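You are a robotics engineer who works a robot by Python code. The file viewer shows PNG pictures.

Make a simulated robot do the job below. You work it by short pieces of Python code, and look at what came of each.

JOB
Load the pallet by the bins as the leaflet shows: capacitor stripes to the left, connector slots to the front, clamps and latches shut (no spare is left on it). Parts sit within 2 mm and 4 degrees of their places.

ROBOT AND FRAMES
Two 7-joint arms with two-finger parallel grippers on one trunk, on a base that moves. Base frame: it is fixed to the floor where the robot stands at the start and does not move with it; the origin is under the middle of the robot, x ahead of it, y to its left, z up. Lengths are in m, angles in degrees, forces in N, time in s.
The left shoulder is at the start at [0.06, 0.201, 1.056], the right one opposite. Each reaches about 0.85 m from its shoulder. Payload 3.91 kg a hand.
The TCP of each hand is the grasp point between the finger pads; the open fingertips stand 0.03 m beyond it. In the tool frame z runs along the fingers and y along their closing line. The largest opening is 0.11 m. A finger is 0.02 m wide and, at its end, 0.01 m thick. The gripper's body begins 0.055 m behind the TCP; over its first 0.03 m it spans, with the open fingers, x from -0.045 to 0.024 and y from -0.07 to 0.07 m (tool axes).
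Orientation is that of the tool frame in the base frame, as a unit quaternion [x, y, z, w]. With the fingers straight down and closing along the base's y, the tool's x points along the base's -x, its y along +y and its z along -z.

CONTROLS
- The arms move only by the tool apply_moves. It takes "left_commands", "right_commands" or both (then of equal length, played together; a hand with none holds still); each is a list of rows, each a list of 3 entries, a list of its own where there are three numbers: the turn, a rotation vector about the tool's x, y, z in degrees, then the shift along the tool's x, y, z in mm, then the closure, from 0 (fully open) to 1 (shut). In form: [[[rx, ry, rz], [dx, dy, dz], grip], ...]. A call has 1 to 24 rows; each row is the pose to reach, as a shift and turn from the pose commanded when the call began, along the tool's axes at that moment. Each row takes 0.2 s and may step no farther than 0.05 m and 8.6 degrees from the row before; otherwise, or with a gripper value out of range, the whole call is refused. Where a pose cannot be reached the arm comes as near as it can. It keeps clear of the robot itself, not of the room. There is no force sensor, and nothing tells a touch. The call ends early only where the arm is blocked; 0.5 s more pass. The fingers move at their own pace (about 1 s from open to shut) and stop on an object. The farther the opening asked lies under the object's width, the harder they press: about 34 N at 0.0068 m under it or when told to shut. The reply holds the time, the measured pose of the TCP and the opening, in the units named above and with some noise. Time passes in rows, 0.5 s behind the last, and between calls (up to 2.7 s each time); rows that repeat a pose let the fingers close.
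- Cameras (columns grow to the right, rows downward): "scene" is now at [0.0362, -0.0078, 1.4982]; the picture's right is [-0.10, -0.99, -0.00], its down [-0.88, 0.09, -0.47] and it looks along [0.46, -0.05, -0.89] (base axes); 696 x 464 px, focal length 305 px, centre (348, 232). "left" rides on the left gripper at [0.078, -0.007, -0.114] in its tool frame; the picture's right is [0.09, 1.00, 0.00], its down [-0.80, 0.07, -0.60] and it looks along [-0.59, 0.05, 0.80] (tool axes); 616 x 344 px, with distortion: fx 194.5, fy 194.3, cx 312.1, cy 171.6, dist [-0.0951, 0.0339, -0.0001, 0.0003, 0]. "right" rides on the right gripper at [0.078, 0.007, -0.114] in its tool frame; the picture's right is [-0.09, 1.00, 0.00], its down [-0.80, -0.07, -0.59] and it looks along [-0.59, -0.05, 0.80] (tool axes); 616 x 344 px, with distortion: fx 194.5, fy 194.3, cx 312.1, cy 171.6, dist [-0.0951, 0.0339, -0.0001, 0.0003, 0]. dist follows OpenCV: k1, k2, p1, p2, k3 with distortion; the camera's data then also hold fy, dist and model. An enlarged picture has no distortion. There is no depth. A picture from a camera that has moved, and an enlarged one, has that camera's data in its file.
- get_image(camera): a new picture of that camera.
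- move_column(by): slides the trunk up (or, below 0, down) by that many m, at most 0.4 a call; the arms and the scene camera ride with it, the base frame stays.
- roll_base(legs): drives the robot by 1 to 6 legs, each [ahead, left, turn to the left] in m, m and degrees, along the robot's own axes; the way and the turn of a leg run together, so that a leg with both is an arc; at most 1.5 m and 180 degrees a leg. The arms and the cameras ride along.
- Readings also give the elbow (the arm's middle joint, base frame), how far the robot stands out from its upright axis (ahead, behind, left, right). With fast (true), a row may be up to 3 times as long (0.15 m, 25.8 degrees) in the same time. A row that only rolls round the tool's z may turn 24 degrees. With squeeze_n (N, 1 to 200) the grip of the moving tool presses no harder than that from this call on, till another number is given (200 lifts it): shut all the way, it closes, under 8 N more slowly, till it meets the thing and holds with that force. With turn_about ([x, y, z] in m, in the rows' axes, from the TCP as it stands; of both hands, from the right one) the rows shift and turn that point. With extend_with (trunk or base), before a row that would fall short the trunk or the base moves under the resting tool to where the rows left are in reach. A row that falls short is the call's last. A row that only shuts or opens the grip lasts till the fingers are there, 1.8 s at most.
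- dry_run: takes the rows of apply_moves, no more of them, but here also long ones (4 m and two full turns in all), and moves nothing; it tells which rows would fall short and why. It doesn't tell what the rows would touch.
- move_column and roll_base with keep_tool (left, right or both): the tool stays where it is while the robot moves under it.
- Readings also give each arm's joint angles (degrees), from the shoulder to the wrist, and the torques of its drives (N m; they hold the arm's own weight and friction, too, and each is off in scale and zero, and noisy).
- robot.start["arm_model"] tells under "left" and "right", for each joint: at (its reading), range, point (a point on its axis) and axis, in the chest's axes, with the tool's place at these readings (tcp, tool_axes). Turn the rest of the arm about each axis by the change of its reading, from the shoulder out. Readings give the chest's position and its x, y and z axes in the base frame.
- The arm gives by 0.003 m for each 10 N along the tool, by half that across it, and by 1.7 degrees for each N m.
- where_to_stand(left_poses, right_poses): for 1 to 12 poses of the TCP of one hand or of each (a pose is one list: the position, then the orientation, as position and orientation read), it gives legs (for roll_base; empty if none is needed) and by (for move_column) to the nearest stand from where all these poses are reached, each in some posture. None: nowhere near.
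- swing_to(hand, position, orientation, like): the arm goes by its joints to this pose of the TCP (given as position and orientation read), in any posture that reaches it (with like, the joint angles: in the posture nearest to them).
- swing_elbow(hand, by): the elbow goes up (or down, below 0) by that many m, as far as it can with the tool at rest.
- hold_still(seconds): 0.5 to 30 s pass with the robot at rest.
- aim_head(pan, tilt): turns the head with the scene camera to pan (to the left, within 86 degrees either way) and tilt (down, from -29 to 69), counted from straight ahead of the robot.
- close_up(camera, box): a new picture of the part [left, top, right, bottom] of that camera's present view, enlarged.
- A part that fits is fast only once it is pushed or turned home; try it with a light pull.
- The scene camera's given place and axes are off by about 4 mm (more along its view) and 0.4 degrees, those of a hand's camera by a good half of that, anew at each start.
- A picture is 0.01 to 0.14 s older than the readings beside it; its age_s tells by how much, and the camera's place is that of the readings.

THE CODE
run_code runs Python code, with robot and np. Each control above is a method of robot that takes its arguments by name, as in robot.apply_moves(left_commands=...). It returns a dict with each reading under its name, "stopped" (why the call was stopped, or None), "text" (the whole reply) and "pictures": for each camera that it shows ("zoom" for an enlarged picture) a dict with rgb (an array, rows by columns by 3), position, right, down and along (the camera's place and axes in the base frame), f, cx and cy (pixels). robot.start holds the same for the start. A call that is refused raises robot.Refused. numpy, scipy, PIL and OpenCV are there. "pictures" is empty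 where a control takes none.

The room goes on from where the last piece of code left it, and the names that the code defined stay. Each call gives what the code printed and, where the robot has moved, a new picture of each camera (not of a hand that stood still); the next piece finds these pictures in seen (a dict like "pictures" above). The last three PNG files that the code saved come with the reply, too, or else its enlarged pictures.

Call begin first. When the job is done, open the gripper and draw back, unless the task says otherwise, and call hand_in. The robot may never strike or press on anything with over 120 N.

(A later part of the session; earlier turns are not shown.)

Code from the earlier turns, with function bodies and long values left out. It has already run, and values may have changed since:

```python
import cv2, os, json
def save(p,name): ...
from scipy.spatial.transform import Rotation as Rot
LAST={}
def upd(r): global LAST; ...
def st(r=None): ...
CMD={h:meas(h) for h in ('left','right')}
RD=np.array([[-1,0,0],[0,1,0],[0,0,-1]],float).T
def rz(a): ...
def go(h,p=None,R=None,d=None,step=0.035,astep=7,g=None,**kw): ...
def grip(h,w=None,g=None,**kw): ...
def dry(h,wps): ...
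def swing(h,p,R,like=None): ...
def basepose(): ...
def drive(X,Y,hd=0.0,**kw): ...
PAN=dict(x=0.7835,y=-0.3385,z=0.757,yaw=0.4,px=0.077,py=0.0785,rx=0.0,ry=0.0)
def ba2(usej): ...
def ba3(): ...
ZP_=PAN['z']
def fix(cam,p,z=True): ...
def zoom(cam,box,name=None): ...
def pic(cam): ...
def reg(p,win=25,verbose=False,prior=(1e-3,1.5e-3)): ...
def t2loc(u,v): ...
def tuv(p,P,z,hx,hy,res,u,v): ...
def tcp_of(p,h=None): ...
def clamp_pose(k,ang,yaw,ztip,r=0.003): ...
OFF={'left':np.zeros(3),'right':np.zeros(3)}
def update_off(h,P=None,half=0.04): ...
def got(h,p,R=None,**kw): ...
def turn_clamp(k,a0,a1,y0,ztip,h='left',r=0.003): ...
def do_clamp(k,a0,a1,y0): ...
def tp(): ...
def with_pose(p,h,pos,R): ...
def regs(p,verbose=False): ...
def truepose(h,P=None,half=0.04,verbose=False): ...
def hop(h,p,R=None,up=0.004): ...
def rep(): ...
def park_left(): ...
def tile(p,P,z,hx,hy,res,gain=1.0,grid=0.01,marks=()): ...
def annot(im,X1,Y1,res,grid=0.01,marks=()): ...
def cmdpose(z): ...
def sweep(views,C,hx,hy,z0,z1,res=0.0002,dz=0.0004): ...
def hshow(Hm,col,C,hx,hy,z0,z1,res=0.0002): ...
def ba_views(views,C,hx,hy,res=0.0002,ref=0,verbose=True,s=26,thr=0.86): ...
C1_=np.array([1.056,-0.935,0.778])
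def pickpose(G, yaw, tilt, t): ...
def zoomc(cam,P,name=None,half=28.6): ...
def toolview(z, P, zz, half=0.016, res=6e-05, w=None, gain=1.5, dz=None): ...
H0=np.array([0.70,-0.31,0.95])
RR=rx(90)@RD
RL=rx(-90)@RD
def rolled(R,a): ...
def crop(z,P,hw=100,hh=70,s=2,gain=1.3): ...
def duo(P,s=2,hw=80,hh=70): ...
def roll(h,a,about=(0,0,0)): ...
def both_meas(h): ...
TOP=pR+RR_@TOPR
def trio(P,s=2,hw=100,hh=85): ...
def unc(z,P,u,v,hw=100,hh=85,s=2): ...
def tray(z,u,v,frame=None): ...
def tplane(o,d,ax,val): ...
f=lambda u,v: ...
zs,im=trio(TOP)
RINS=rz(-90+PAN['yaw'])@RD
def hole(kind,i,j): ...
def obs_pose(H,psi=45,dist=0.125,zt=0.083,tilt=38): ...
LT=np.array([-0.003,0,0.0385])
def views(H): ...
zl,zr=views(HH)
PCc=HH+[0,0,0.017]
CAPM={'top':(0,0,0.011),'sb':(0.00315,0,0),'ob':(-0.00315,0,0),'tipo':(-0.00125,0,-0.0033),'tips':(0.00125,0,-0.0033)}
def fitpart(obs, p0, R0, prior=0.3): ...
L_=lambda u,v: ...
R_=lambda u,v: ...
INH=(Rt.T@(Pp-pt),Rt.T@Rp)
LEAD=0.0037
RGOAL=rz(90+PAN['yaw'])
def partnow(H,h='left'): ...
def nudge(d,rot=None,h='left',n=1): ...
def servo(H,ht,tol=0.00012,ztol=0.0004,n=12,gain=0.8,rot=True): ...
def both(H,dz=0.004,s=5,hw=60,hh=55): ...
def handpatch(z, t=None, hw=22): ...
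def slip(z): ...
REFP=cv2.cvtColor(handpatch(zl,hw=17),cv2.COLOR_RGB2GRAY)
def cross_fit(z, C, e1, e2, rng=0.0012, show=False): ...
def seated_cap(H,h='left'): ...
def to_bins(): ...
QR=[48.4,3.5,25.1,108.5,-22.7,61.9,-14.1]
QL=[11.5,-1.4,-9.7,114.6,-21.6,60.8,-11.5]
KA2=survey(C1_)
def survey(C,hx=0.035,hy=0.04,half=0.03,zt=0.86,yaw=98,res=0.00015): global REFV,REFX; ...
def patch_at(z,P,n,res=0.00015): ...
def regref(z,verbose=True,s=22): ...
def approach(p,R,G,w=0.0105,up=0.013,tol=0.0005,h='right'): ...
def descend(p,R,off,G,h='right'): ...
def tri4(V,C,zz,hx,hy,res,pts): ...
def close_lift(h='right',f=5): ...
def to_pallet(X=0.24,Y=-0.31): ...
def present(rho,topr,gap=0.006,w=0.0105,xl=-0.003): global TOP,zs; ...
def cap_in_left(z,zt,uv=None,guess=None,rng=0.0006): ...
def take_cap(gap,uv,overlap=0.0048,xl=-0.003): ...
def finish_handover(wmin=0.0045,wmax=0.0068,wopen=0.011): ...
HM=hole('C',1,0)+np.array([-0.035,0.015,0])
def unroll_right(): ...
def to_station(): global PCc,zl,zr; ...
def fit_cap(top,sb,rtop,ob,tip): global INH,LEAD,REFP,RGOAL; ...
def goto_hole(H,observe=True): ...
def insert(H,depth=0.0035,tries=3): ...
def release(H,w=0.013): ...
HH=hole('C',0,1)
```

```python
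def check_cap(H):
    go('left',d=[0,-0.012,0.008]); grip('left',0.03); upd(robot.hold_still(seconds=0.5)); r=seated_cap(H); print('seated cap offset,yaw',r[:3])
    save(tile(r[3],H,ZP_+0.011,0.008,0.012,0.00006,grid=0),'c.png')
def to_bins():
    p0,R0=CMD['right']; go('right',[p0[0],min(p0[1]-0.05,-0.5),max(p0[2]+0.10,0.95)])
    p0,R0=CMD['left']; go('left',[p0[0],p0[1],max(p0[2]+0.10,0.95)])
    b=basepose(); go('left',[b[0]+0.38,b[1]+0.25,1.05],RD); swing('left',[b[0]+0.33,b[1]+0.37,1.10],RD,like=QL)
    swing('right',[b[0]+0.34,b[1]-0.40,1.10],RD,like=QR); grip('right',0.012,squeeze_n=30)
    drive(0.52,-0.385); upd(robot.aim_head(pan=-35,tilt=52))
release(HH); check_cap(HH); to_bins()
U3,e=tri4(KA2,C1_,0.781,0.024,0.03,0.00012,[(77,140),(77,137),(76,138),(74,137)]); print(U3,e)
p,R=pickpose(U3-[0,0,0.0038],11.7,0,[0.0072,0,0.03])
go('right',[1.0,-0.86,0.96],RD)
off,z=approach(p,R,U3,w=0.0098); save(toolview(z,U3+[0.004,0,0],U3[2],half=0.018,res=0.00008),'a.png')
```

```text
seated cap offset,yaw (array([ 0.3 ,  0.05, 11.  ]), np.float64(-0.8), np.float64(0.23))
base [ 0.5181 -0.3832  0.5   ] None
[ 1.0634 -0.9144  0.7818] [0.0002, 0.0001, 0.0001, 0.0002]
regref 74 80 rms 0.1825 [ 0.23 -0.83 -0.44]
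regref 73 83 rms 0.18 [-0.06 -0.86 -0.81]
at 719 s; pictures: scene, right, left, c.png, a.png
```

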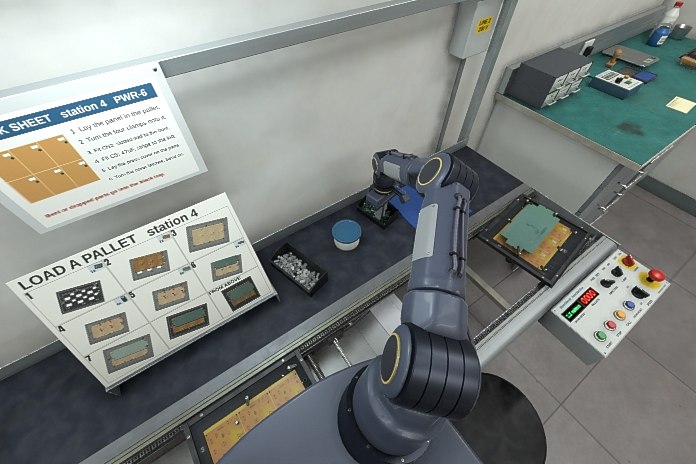

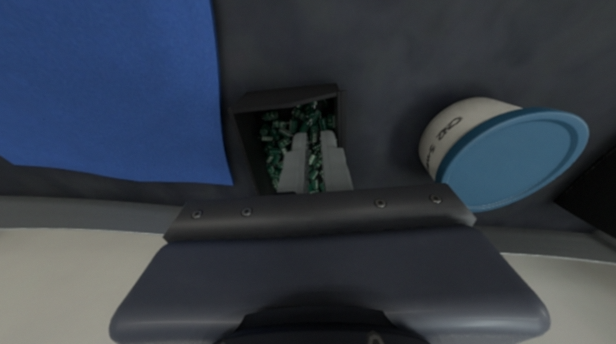

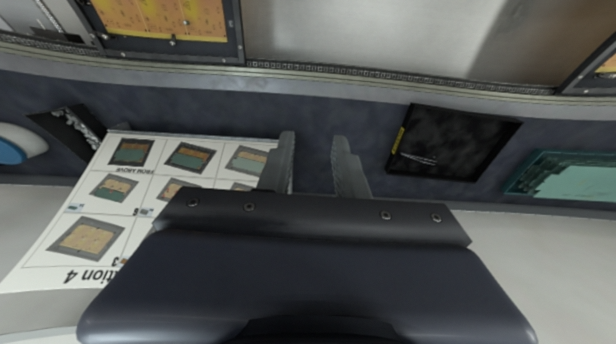

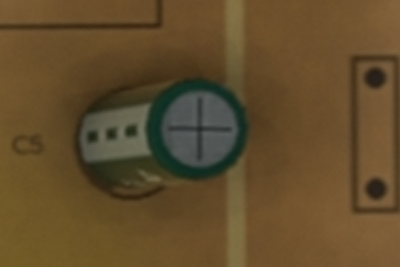

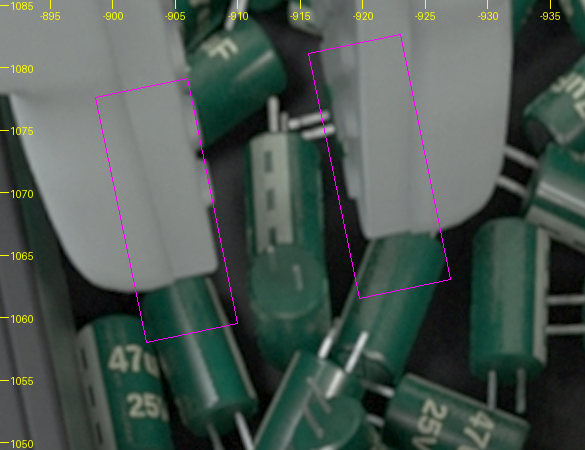

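```python
z,e=descend(p,R,off,U3); save(crop(z,U3,150,100,2),'b.png')
zh=close_lift()
```

```text
regref 62 74 rms 0.2 [-0.01 -1.64  2.57]
at depth err [ 0.06 -0.78  3.39]
w 0.0 0.0
0.0
at 725 s; pictures: scene, right, b.png, a.png
```

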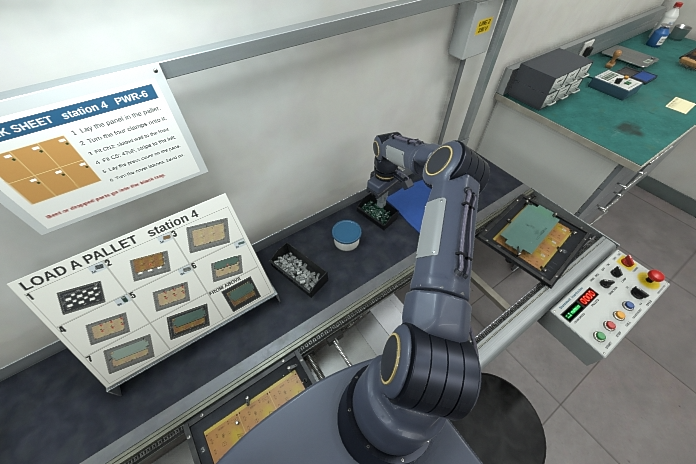

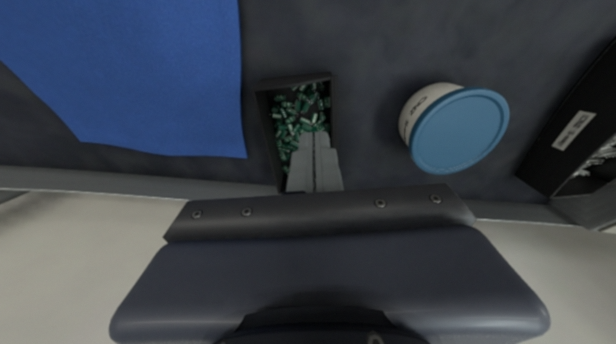

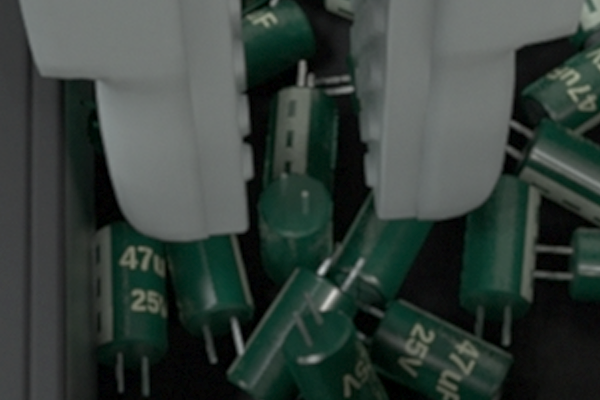

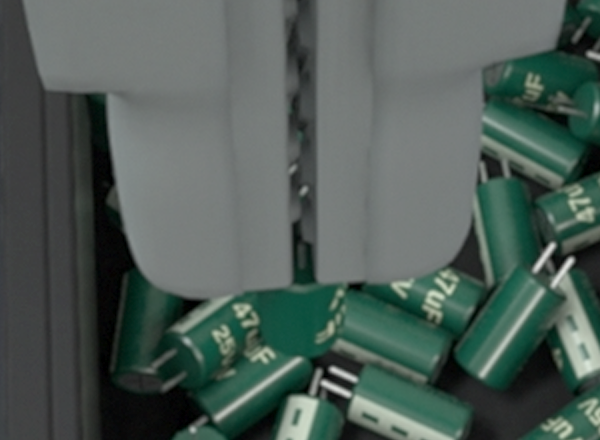

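```python
to_pallet(); present(180,[0.0072,0,0.0412],gap=0.008); st()
```

```text
base [ 0.2438 -0.3116 -0.3   ] None
left p [ 0.7067 -0.2616  0.9489] x [-1.     0.001 -0.001] y [ 0.001  0.    -1.   ] z [-0.001 -1.    -0.   ] w 0.0104 q [17.4, 65.1, 1.6, 95.0, 67.2, 75.4, -70.2] elb [0.6  0.02 1.23]
right p [ 0.7017 -0.3402  0.9499] x [1.    0.003 0.002] y [ 0.002 -0.004 -1.   ] z [-0.003  1.    -0.004] w 0.0 q [23.1, 66.9, 13.7, 96.2, 61.1, 65.1, 112.6] elb [ 0.59 -0.67  1.21]
base [ 0.2439 -0.3117] -0.3 chest z 1.1299 out [0.56, 0.287, 0.407, 0.439] stopped None t 750.1
at 750 s; pictures: scene, right, left, a.png
```

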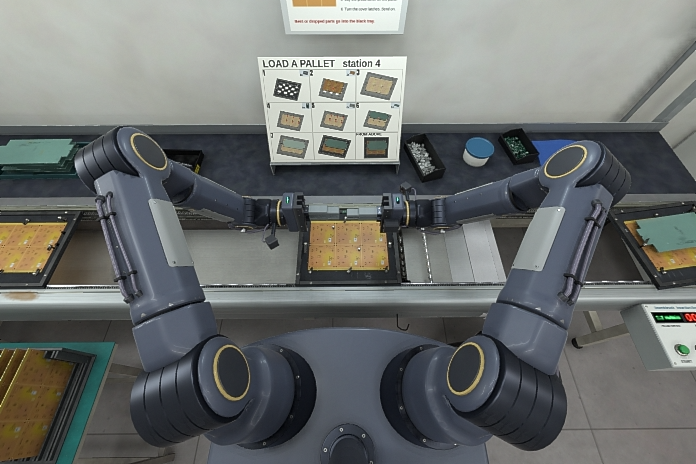

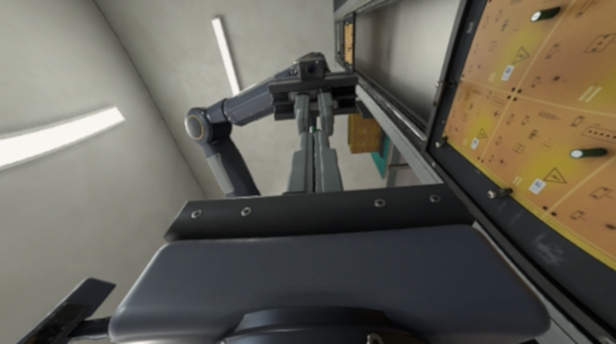

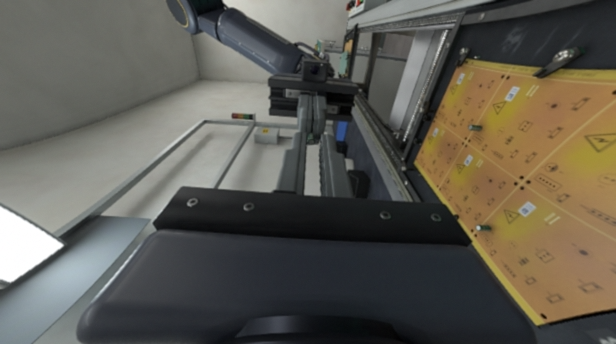

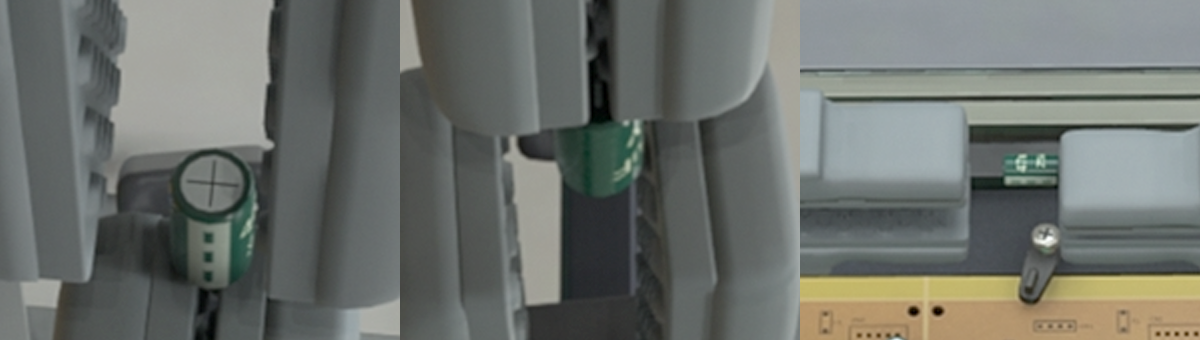

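```python
def take_cap(gap,uv,overlap=0.0053,xl=-0.003,tol=0.0005):
    c,a,s=cap_in_left(zs[0],0.03+gap,unc(zs[0],TOP,*uv))
    p0,R0=CMD['left']; Cw=p0+R0@c; R1=R0@rz(a)
    go('left',Cw-R1@np.array([xl,0,0.033]),R1,step=0.002,astep=2)
    go('left',Cw-R1@np.array([xl,0,0.03-overlap]),R1,step=0.002); upd(robot.hold_still(seconds=0.5))
    for it in range(4):
        z=zoomc('left',TOP); c,a,s=cap_in_left(z,0.03-overlap,guess=[xl,0],rng=0.0018)
        if abs(c[1])<tol or s<0.08: break
        p0,R0=CMD['left']; go('left',p0+R0[:,1]*c[1]*0.8)
    finish_handover()
take_cap(0.0074,(213,182),overlap=0.0058,tol=0.0003)
unroll_right(); to_station(); st()
```

```text
cap top in left [-2.85 -1.45 37.4 ] 0.6 0.26
cap top in left [-1.75 -0.61 24.2 ] 0.0 0.28
cap top in left [-1.75 -0.56 24.2 ] -1.0 0.27
cap top in left [-1.77 -0.28 24.2 ] -0.6 0.27
left w 0.0055
0.0053
reg 5 0.018 [0.2  0.44 0.37] [ 0.01  0.06 -0.16]
reg 19 0.015 [0.8  0.03 0.62] [-0.01  0.15 -0.03]
left p [ 0.6627 -0.329   0.8062] x [-0.01   1.    -0.001] y [ 1.     0.01  -0.003] z [-0.003 -0.001 -1.   ] w 0.0053 q [-40.8, 72.1, -20.8, 97.0, 7.9, 23.3, -64.5] elb [ 0.55 -0.27  1.3 ]
right p [ 0.6623 -0.4195  0.8283] x [ 0.003 -0.704 -0.71 ] y [-1.    -0.002 -0.002] z [-0.     0.71  -0.704] w 0.11 q [48.0, 70.8, 41.3, 106.2, -38.1, 27.5, -81.1] elb [ 0.52 -0.77  1.15]
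base [ 0.2439 -0.3117] -0.3 chest z 1.1297 out [0.487, 0.287, 0.297, 0.544] stopped None t 776.5
at 776 s; pictures: scene, right, left, b.png, a.png
```

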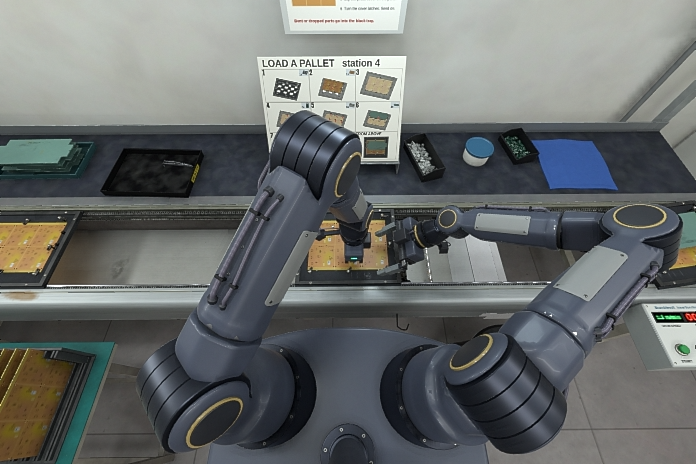

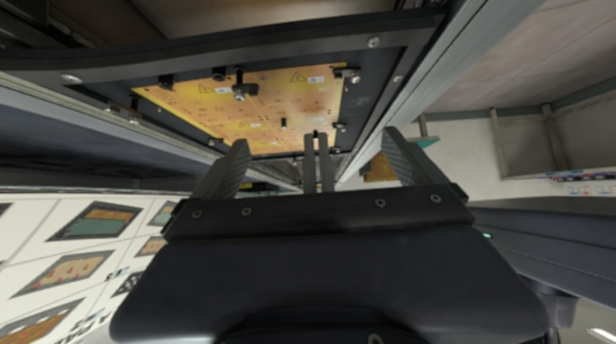

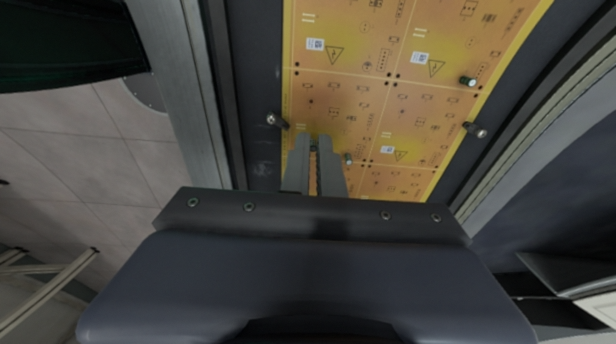

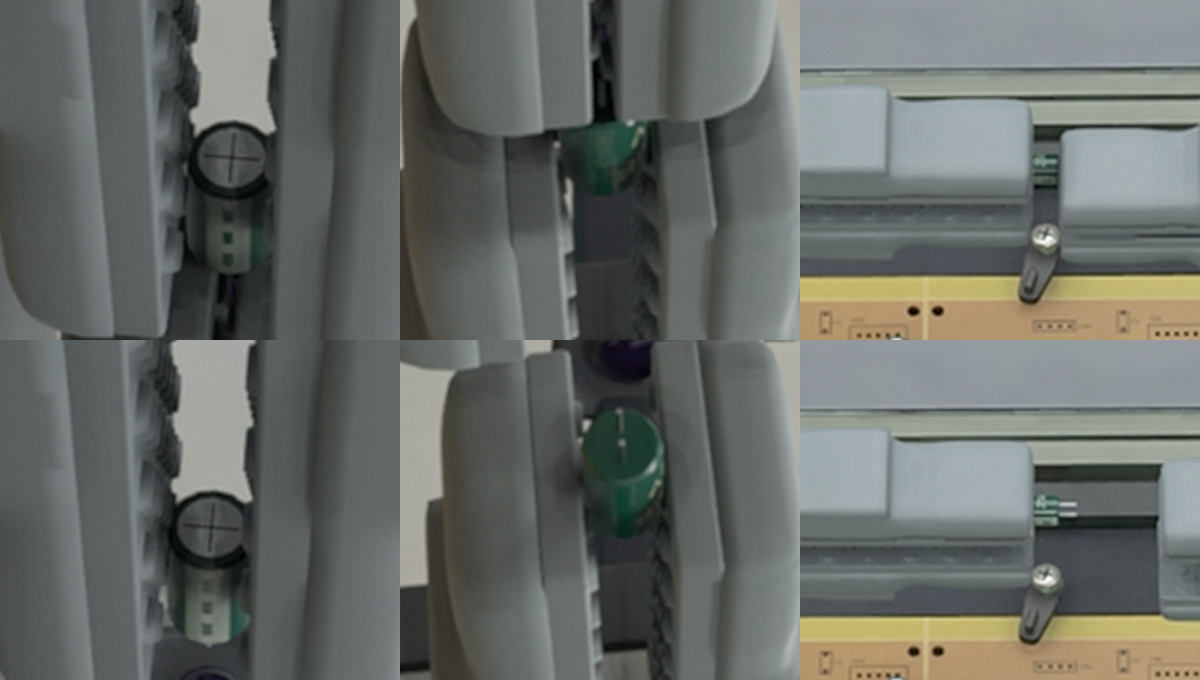

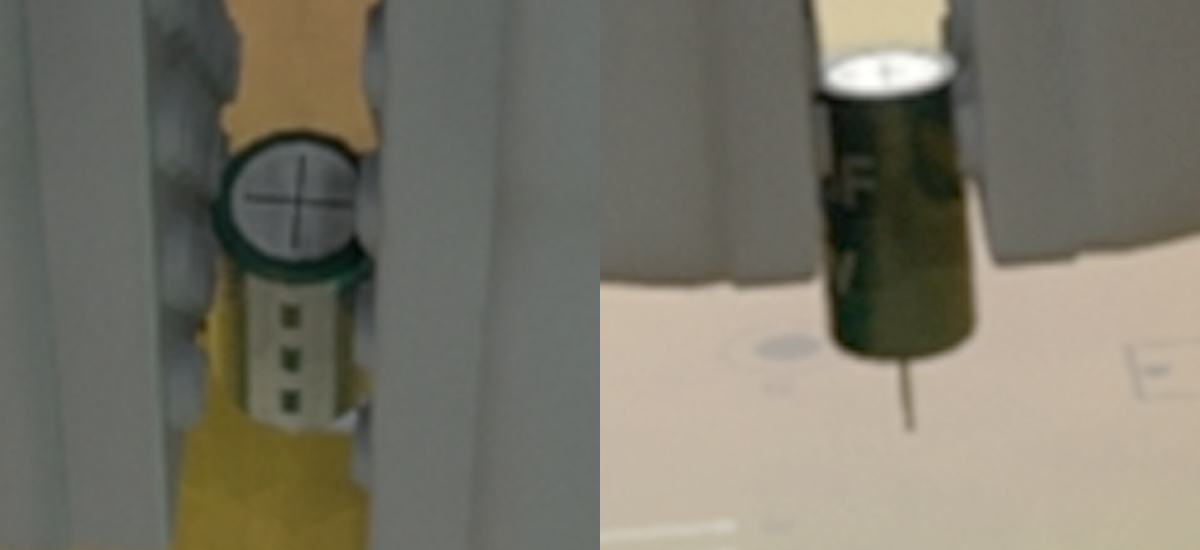

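```python
fit_cap((298,202),(292,430),(886,73),(903,359),(910,432))
HH=hole('C',0,0); goto_hole(HH); ok=insert(HH); save(both(HH,s=3),'b.png')
if ok:
    release(HH); check_cap(HH); to_bins()
    go('right',[1.03,-0.86,0.95],rz(60)@RD)
    C2_=np.array([1.082,-0.925,0.778])
    KB=survey(C2_,hx=0.055,hy=0.045,half=0.043,res=0.00018)
    Hm,col=sweep(KB,C2_,0.05,0.042,0.768,0.79,res=0.00015)
    save(hshow(Hm,col,C2_,0.05,0.042,0.770,0.786,res=0.00015),'a.png')
```

```text
fit res mm [ 0.03 -0.03  0.02  0.03  0.04 -0.05 -0.08 -0.02  0.05  0.07]
cross -0.37607559223718856 0.178554967045784
[-1.5277 -0.0583 35.0082] [0.2 0.5 0.7]
0 [-0.48  0.71  6.01] [ 0.1 -0.2 -0. ] 6
1 [1.3  0.27 1.85] [ 0.2 -0.2 -0. ] 6
2 [0.12 0.56 1.94] [ 0.2 -0.2 -0. ] 5
3 [-0.01 -0.36  1.07] [ 0.2 -0.2 -0. ] 5
4 [ 0.02 -0.29  1.18] [ 0.1 -0.2 -0. ] 6
   [ 0.04 -0.29  1.19] pre 0.54 slip [0.02 0.01 0.91]
   [-0.11 -0.13  0.45] pre 0.3 slip [0.02 0.01 0.83]
   [-0.08 -0.1   0.3 ] pre 0.65 slip [0.03 0.01 0.81]
   [ 0.78 -0.07  0.14] pre 0.99 slip [0.02 0.01 0.84]
   [ 0.83 -0.02  0.13] pre 1.48 slip [0.03 0.02 0.83]
   [0.69 0.   0.13] pre 1.48 slip [0.02 0.   0.84]
   [0.63 0.01 0.11] pre 1.46 slip [0.01 0.01 0.88]
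   [-0.05  0.21  0.04] pre 1.39 slip [0.02 0.02 0.9 ]
   [-0.4  0.3  0.1] pre 1.45 slip [ 0.03 -0.    0.84]
   [-0.44  0.09 -0.03] pre 1.32 slip [-0.02  0.01  0.86]
   [-0.33  0.01 -0.08] pre 1.27 slip [-0.05  0.    0.92]
0 [0.13 0.41 2.02] [ 0.2 -0.2  0. ] 6
1 [-0.04 -0.05  0.52] [ 0.2 -0.3  0. ] 5
2 [-0.05  0.02  0.41] [ 0.2 -0.2  0. ] 5
3 [-0.1   0.19  1.79] [ 0.1 -0.2 -0. ] 5
   [-0.16  0.19  1.61] pre 0.32 slip [-0.06  0.04  0.85]
   [ 0.41 -0.71  0.98] pre 0.19 slip [-0.05  0.04  0.85]
   [ 0.26  0.52 -0.1 ] pre -0.39 slip [-0.05  0.03  0.85]
   [0.24 0.45 0.  ] pre 0.21 slip [-0.07  0.03  0.91]
   [ 0.06 -0.37 -0.66] pre 0.04 slip [-0.07  0.03  0.86]
   [ 0.11 -0.36 -0.76] pre 0.44 slip [-0.07  0.02  0.87]
   [-0.07 -0.08 -2.4 ] pre -0.4 slip [-0.07  0.02  0.85]
   [-0.19 -0.02 -3.19] pre -0.39 slip [-0.07  0.02  0.9 ]
   [-0.14 -0.02 -3.26] pre 0.34 slip [-0.07  0.02  0.85]
   [-0.15 -0.02 -3.27] pre 1.13 slip [-0.06  0.02  0.91]
seated
reg 3 0.022 [0.01 0.38 0.26] [-0.01  0.03 -0.15]
reg 13 0.012 [ 1.68 -0.01  1.17] [0.03 0.19 0.04]
seated cap offset,yaw (array([-0.12,  0.05, 11.  ]), np.float64(-0.6), np.float64(0.23))
base [ 0.5223 -0.3847 -0.4   ] None
tracks 240 217 [240. 237. 240. 201.] med err mm 0.048835665162026684 shifts [0.4141 0.5933 0.7707 0.3874]
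[0.7735 0.7743 0.7758 0.7782 0.7796]
at 832 s; pictures: scene, right, left, b.png, c.png, a.png
```

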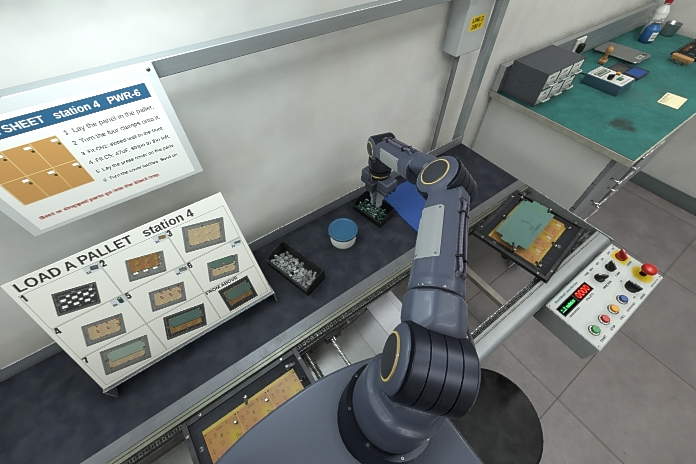

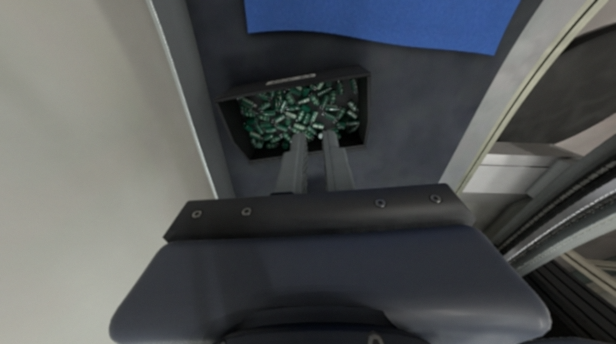

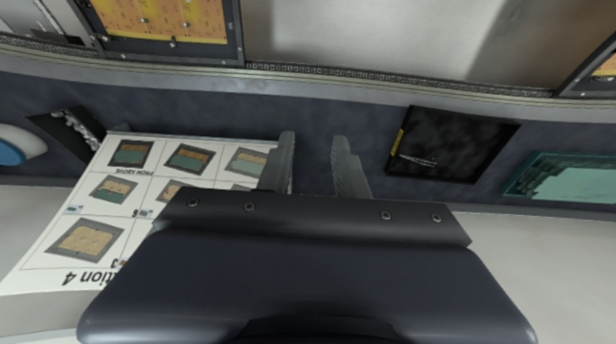

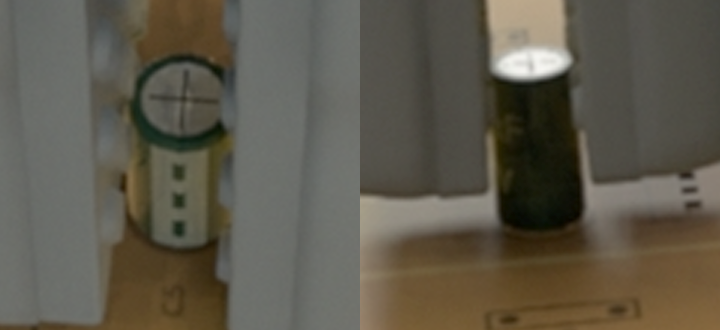

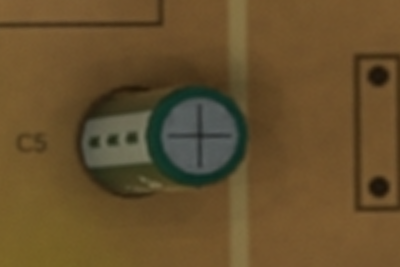

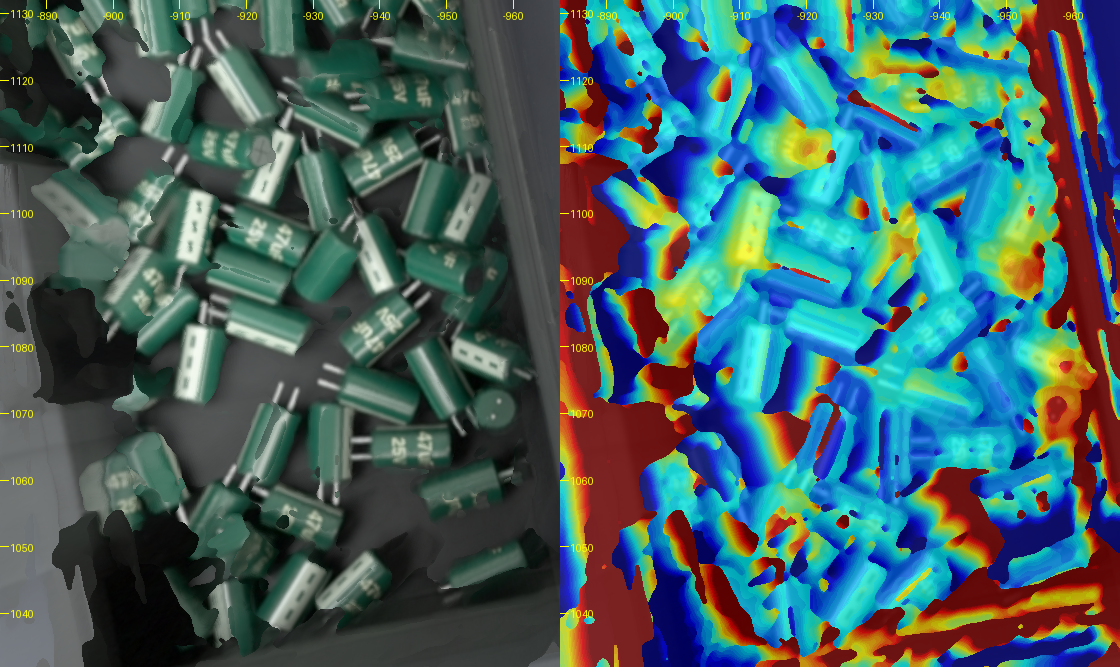

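```python
save(np.hstack([tile(KB[i],C2_,0.779,0.043,0.036,0.00012,gain=1.5,grid=0.005) for i in (1,2)]),'a.png')
```

```text
at 832 s; pictures: a.png
```

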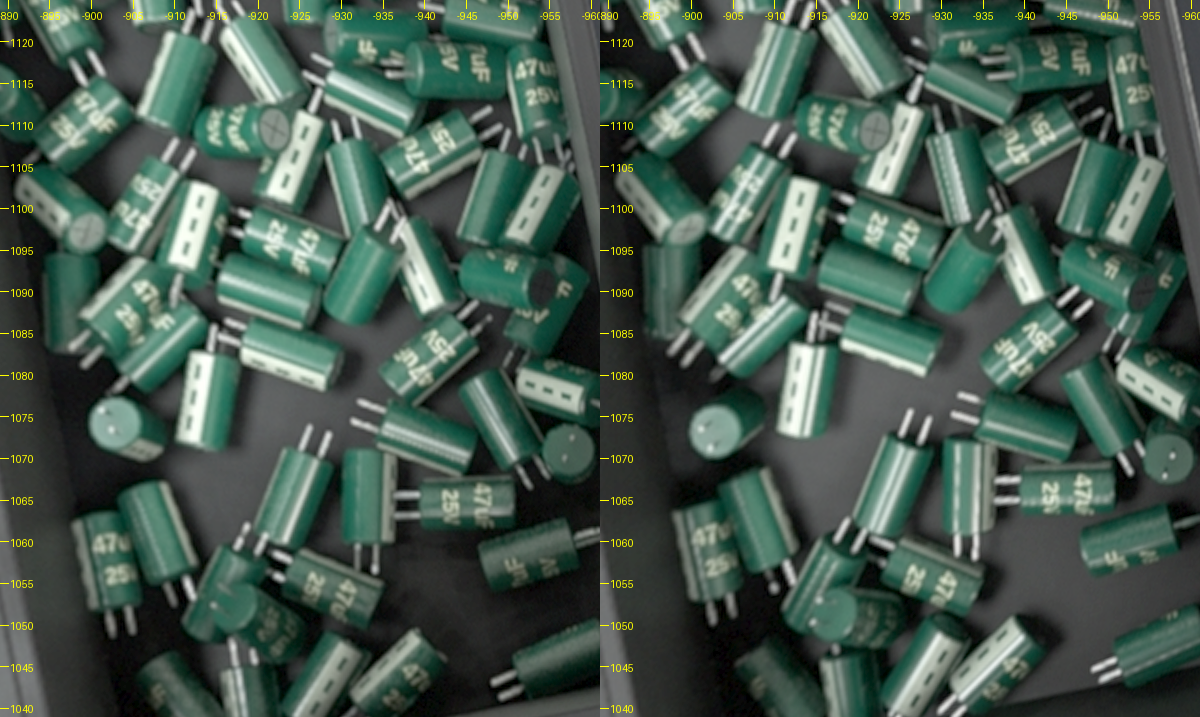

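```python
def tri2(pts): return tri4([KB[1],KB[2]],C2_,0.779,0.043,0.036,0.00012,pts)
U6,e=tri2([(116,423),(114,432)]); print(U6,e)
U4,e=tri2([(568,452),(568,457)]); print(U4,e)
U5,e=tri2([(230,607),(229,616)]); print(U5,e)
print('nbr',tri2([(140,275),(130,265)]),tri2([(550,388),(555,385)]))
p,R=pickpose(U6-[0,0,0.0038],101.7,0,[-0.0070,0,0.03]); print(dry('right',[(p,R)]))
off,z=approach(p,R,U6,w=0.0098); save(toolview(z,U6+[0.002,-0.008,0],U6[2],half=0.018,res=0.00008),'a.png')
```

```text
[ 1.0739 -0.9038  0.7821] [0.0001, 0.0001]
[ 1.0706 -0.9572  0.7807] [0.0, 0.0]
[ 1.0522 -0.9173  0.7821] [0.0, 0.0]
nbr (array([ 1.0928, -0.9042,  0.7756]), [0.0006, 0.0006]) (array([ 1.0786, -0.9553,  0.7779]), [0.0003, 0.0003])
every row is in reach
regref 107 113 rms 0.1275 [ 0.62 -0.03  0.09]
regref 84 99 rms 0.1375 [ 0.22 -0.45 -0.45]
regref 96 99 rms 0.1475 [ 0.5   0.02 -1.01]
at 838 s; pictures: scene, right, a.png
```

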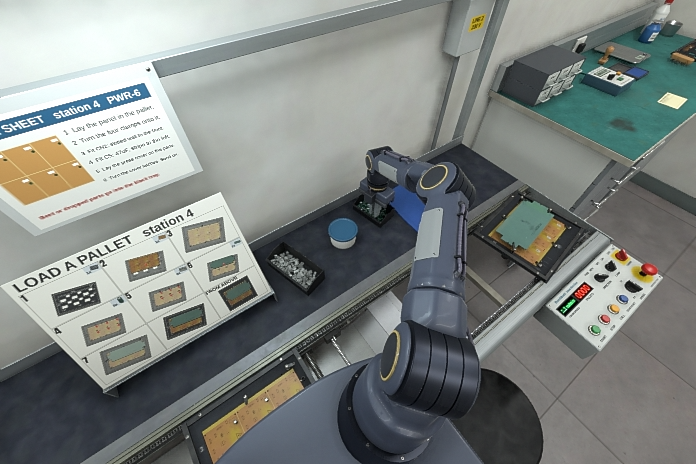

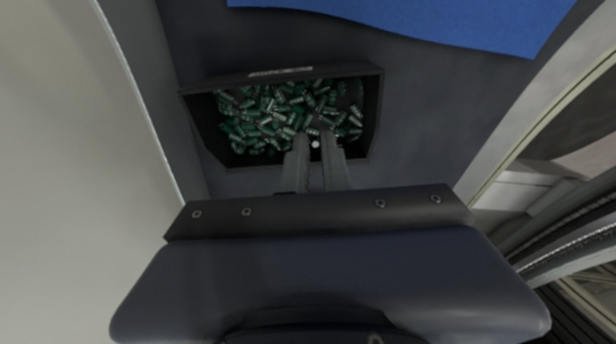

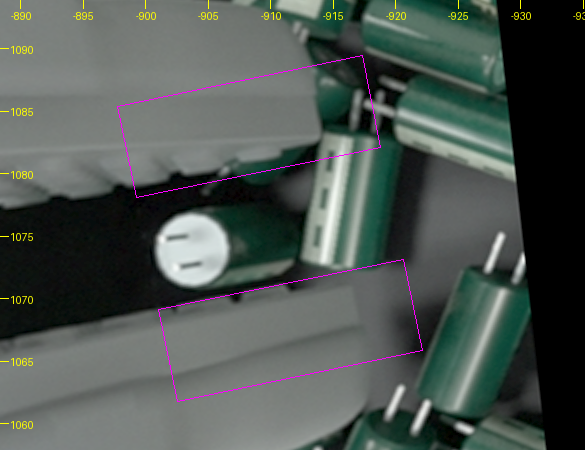

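```python
z,e=descend(p,R,off,U6); save(crop(z,U6,150,100,2),'b.png')
if e[2]<0.0014: zh=close_lift()
```

```text
regref 57 75 rms 0.1975 [ 0.08  0.21 -0.08]
at depth err [-0.42  0.19  0.93]
w 0.005 0.0051
0.0058
at 844 s; pictures: scene, right, b.png, a.png
```

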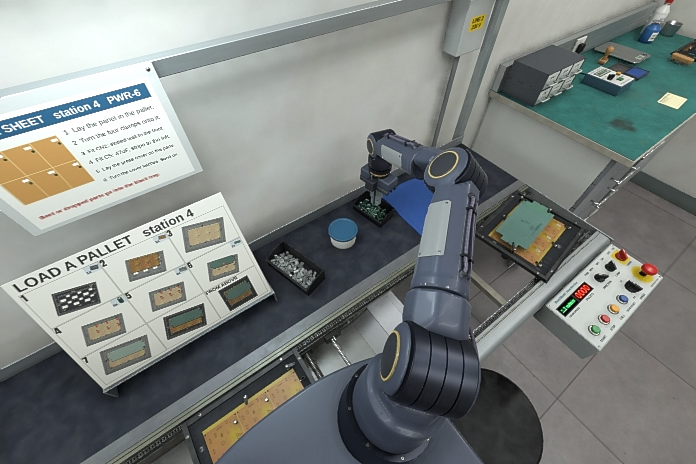

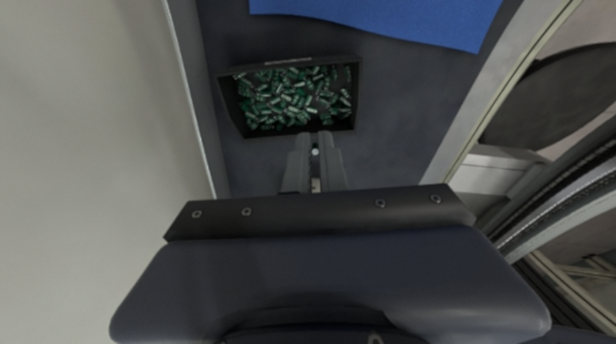

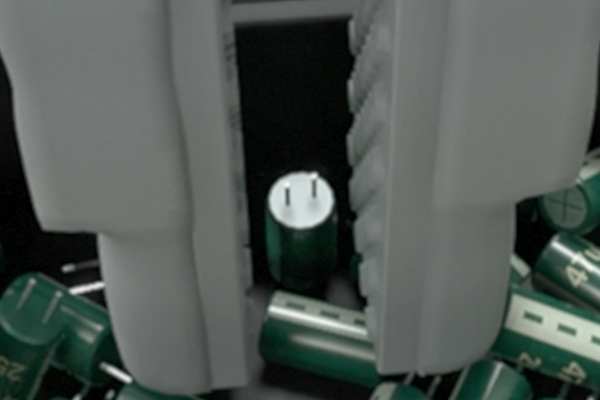

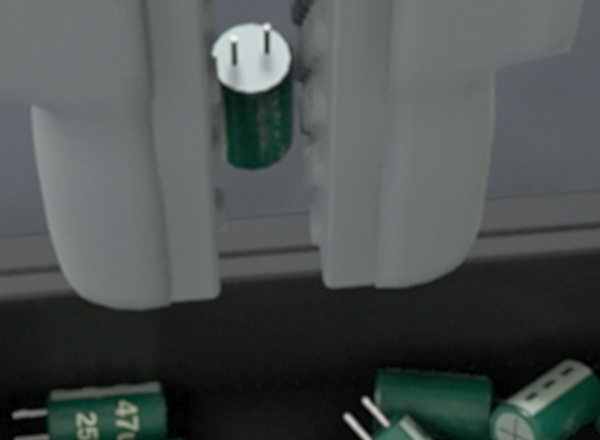

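```python
to_pallet(); present(-71,[-0.007,0,0.0377],gap=0.006,xl=-0.005); st()
```

```text
base [ 0.2405 -0.3116  0.5   ] None
left p [ 0.7014 -0.2647  0.9569] x [-1.    -0.005  0.002] y [-0.002  0.001 -1.   ] z [ 0.005 -1.    -0.001] w 0.0103 q [16.6, 64.0, 2.5, 95.8, 67.9, 74.4, -69.2] elb [0.59 0.02 1.24]
right p [ 0.7027 -0.3403  0.9497] x [-0.328  0.003 -0.945] y [-0.945 -0.001  0.328] z [-0.     1.     0.004] w 0.0058 q [53.4, 89.1, 58.7, 95.0, 1.0, 44.4, -96.0] elb [ 0.5  -0.77  1.04]
base [ 0.2407 -0.3117] 0.5 chest z 1.1276 out [0.523, 0.287, 0.404, 0.527] stopped None t 865.9
at 866 s; pictures: scene, right, left, a.png
```

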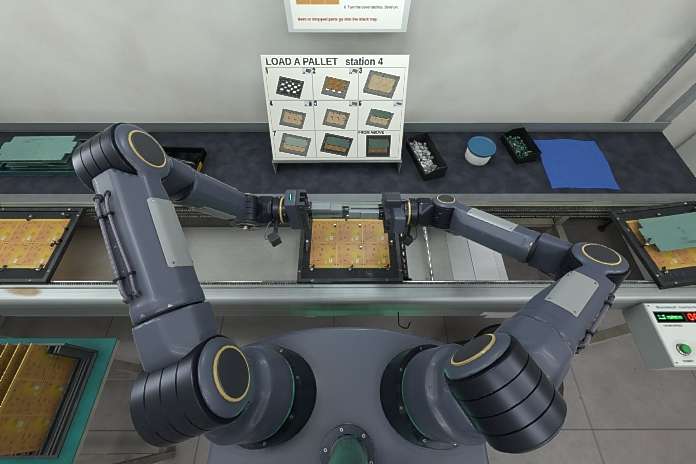

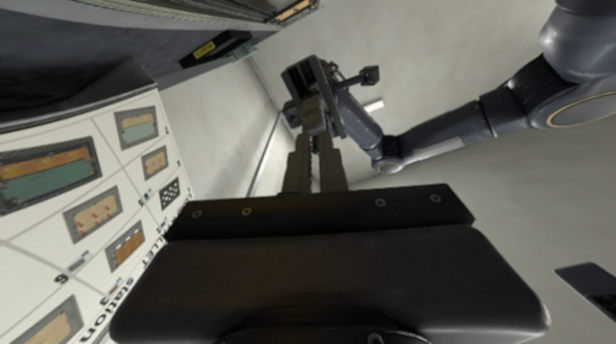

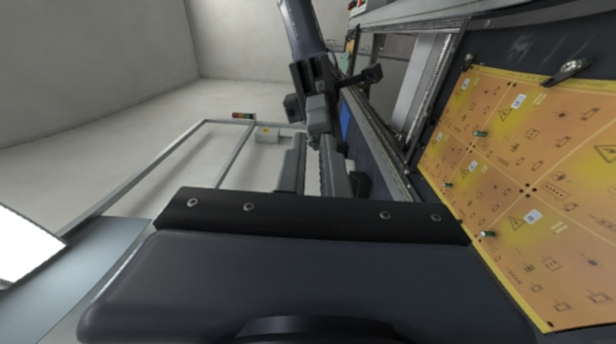

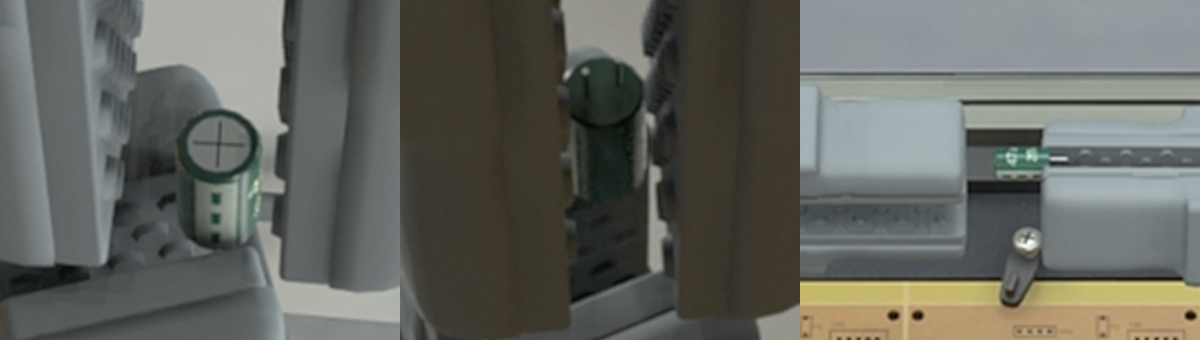

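```python
take_cap(0.0061,(220,143),overlap=0.0055,xl=-0.0058,tol=0.0004)
unroll_right(); to_station(); st()
```

```text
cap top in left [-3.97 -0.71 36.1 ] -1.4 0.25
cap top in left [-7.26  1.05 24.5 ] -0.6 0.26
cap top in left [-7.39  0.37 24.5 ] -1.1 0.26
left w 0.0056
0.0054
reg 5 0.018 [-0.92 -0.09  0.75] [-0.01  0.03 -0.12]
reg 20 0.012 [-0.14  0.67 -0.6 ] [-0.15  0.17  0.03]
left p [ 0.6605 -0.3299  0.8081] x [-0.007  1.     0.002] y [1.    0.007 0.001] z [ 0.001  0.002 -1.   ] w 0.0054 q [-41.0, 72.5, -20.6, 95.6, 6.6, 24.2, -63.4] elb [ 0.54 -0.27  1.3 ]
right p [ 0.6603 -0.4188  0.826 ] x [ 0.    -0.706 -0.709] y [-1.    -0.005  0.004] z [-0.006  0.709 -0.706] w 0.1092 q [48.4, 71.2, 41.7, 105.1, -38.0, 28.5, -81.3] elb [ 0.51 -0.78  1.15]
base [ 0.2407 -0.3117] 0.5 chest z 1.1299 out [0.491, 0.287, 0.297, 0.546] stopped None t 890.3
at 890 s; pictures: scene, right, left, b.png, a.png
```

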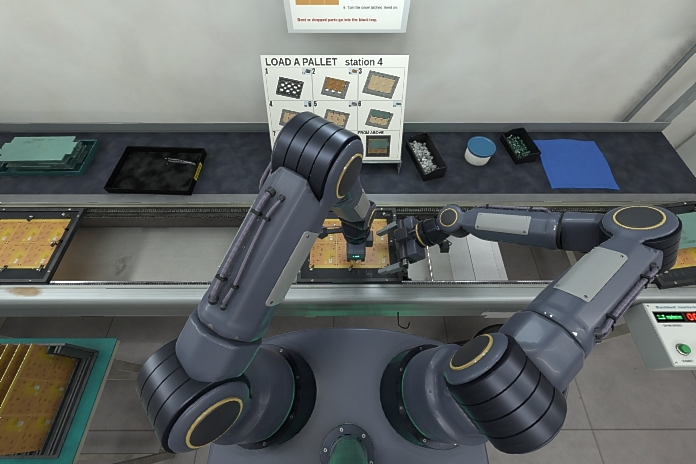

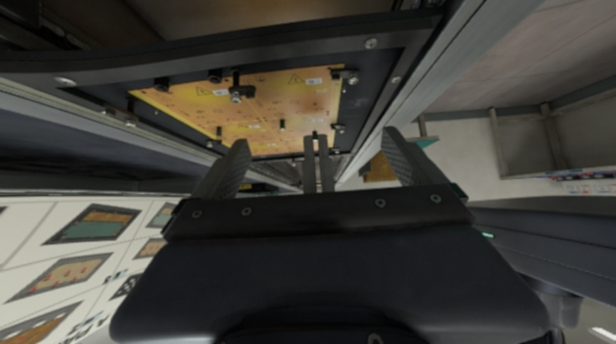

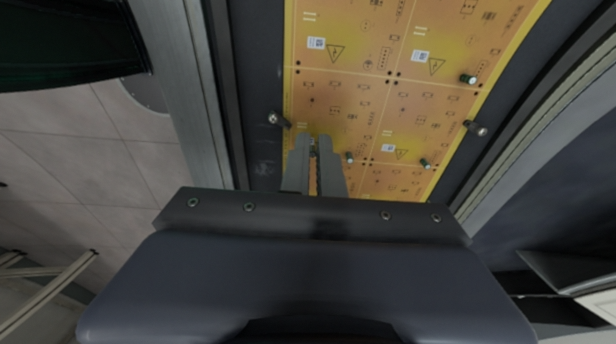

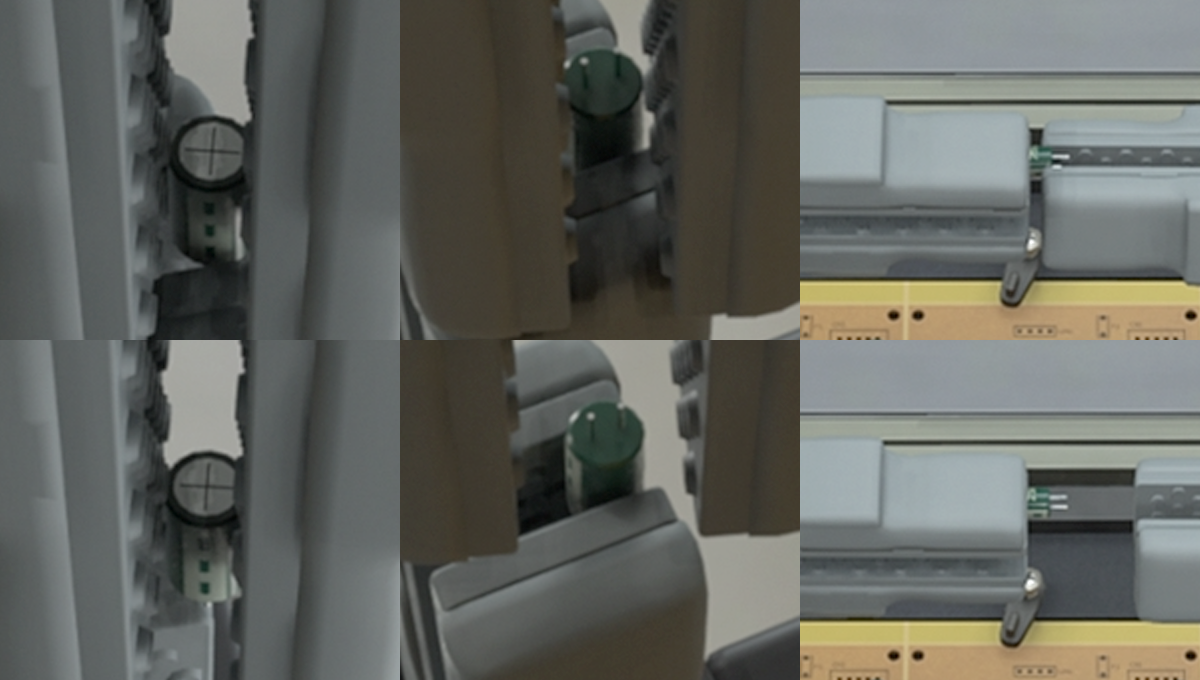

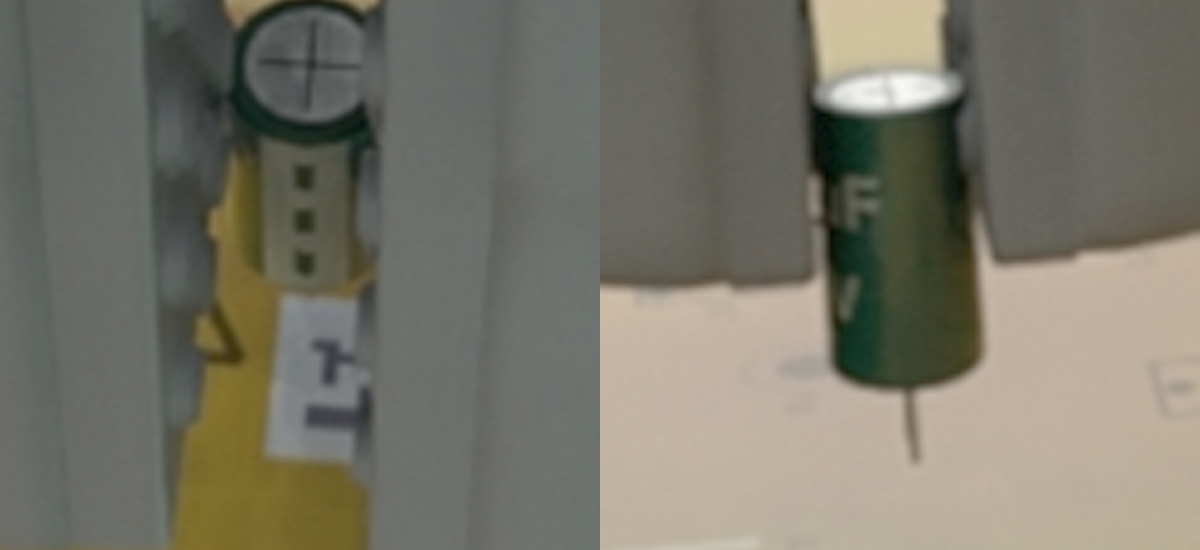

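```python
fit_cap((310,63),(305,290),(888,91),(910,387),(915,463))
HH=hole('C',1,-1); goto_hole(HH,observe=False); go('right',*obs_pose(HH,psi=75,dist=0.10,zt=0.075,tilt=45),step=0.015); ok=insert(HH); save(both(HH,s=3),'b.png')
if ok:
    release(HH); go('left',d=[0,0,0.012]); check_cap(HH); to_bins()
    go('right',[1.03,-0.88,0.95],rz(60)@RD)
    p,R=pickpose(U4-[0,0,0.0030],101.7,0,[0.0072,0,0.03]); print(dry('right',[(p,R)]))
    off,z=approach(p,R,U4,w=0.0098); save(toolview(z,U4+[0.0,0.008,0],U4[2],half=0.018,res=0.00008),'a.png')
```

```text
fit res mm [-0.01 -0.03  0.    0.03 -0.01 -0.06 -0.02 -0.01  0.02  0.06]
cross 0.3159180528220696 0.1792289912700653
[-6.8389 -0.1051 34.2258] [0.4 1.4 0.5]
0 [-0.9  -0.67  6.2 ] [ 0.  -0.3 -0.3] 7
1 [-0.17 -0.27  0.77] [ 0.1 -0.3 -0.3] 7
   [ 0.64 -0.    0.81] pre 0.51 slip [ 0.07 -0.02  0.81]
   [ 0.52 -0.03  0.77] pre 0.97 slip [0.05 0.   0.79]
   [-0.39  0.29  0.2 ] pre 0.9 slip [0.04 0.   0.79]
   [0.05 0.15 0.17] pre 1.37 slip [ 0.04 -0.02  0.8 ]
   [0.13 0.17 0.16] pre 1.36 slip [ 0.04 -0.02  0.79]
   [0.16 0.18 0.17] pre 1.36 slip [ 0.05 -0.02  0.79]
   [0.18 0.19 0.13] pre 1.33 slip [ 0.04 -0.04  0.82]
   [0.03 0.19 0.12] pre 1.32 slip [ 0.04 -0.02  0.8 ]
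   [-0.04  0.2   0.13] pre 1.32 slip [ 0.03 -0.01  0.77]
   [-0.2   0.3   0.16] pre 1.36 slip [ 0.01 -0.01  0.79]
0 [ 0.31 -0.05  1.71] [-0.  -0.2 -0.3] 7
   [-0.11  0.2   1.28] pre 0.07 slip [ 0.05 -0.04  0.81]
   [-0.17  0.3   1.04] pre 0.33 slip [ 0.05 -0.02  0.81]
   [-0.33  0.47  0.24] pre 0.03 slip [ 0.03 -0.02  0.79]
   [-0.37  0.48  0.24] pre 0.53 slip [ 0.03 -0.01  0.79]
   [ 0.16 -0.41 -0.54] pre 0.25 slip [ 0.04 -0.02  0.79]
   [ 0.16 -0.3  -0.57] pre 0.72 slip [ 0.04 -0.02  0.79]
   [ 0.01 -0.14 -1.36] pre 0.43 slip [ 0.04 -0.01  0.8 ]
   [-0.14  0.05 -2.24] pre 0.35 slip [ 0.02 -0.04  0.78]
   [-0.29  0.13 -3.02] pre 0.37 slip [ 0.01 -0.04  0.8 ]
   [-0.35  0.12 -3.2 ] pre 0.99 slip [ 0.02 -0.03  0.79]
seated
reg 4 0.012 [ 0.6   0.27 -0.13] [ 0.01  0.04 -0.05]
reg 16 0.01 [ 0.22 -1.07  0.51] [ 0.08  0.09 -0.07]
seated cap offset,yaw (array([-0.26, -0.46, 11.  ]), np.float64(-0.5), np.float64(0.22))
base [ 0.5181 -0.3892 -0.6   ] None
every row is in reach
regref 57 71 rms 0.1775 [0.54 0.91 0.86]
regref 55 72 rms 0.175 [0.52 0.99 0.71]
at 942 s; pictures: scene, right, left, b.png, c.png, a.png
```

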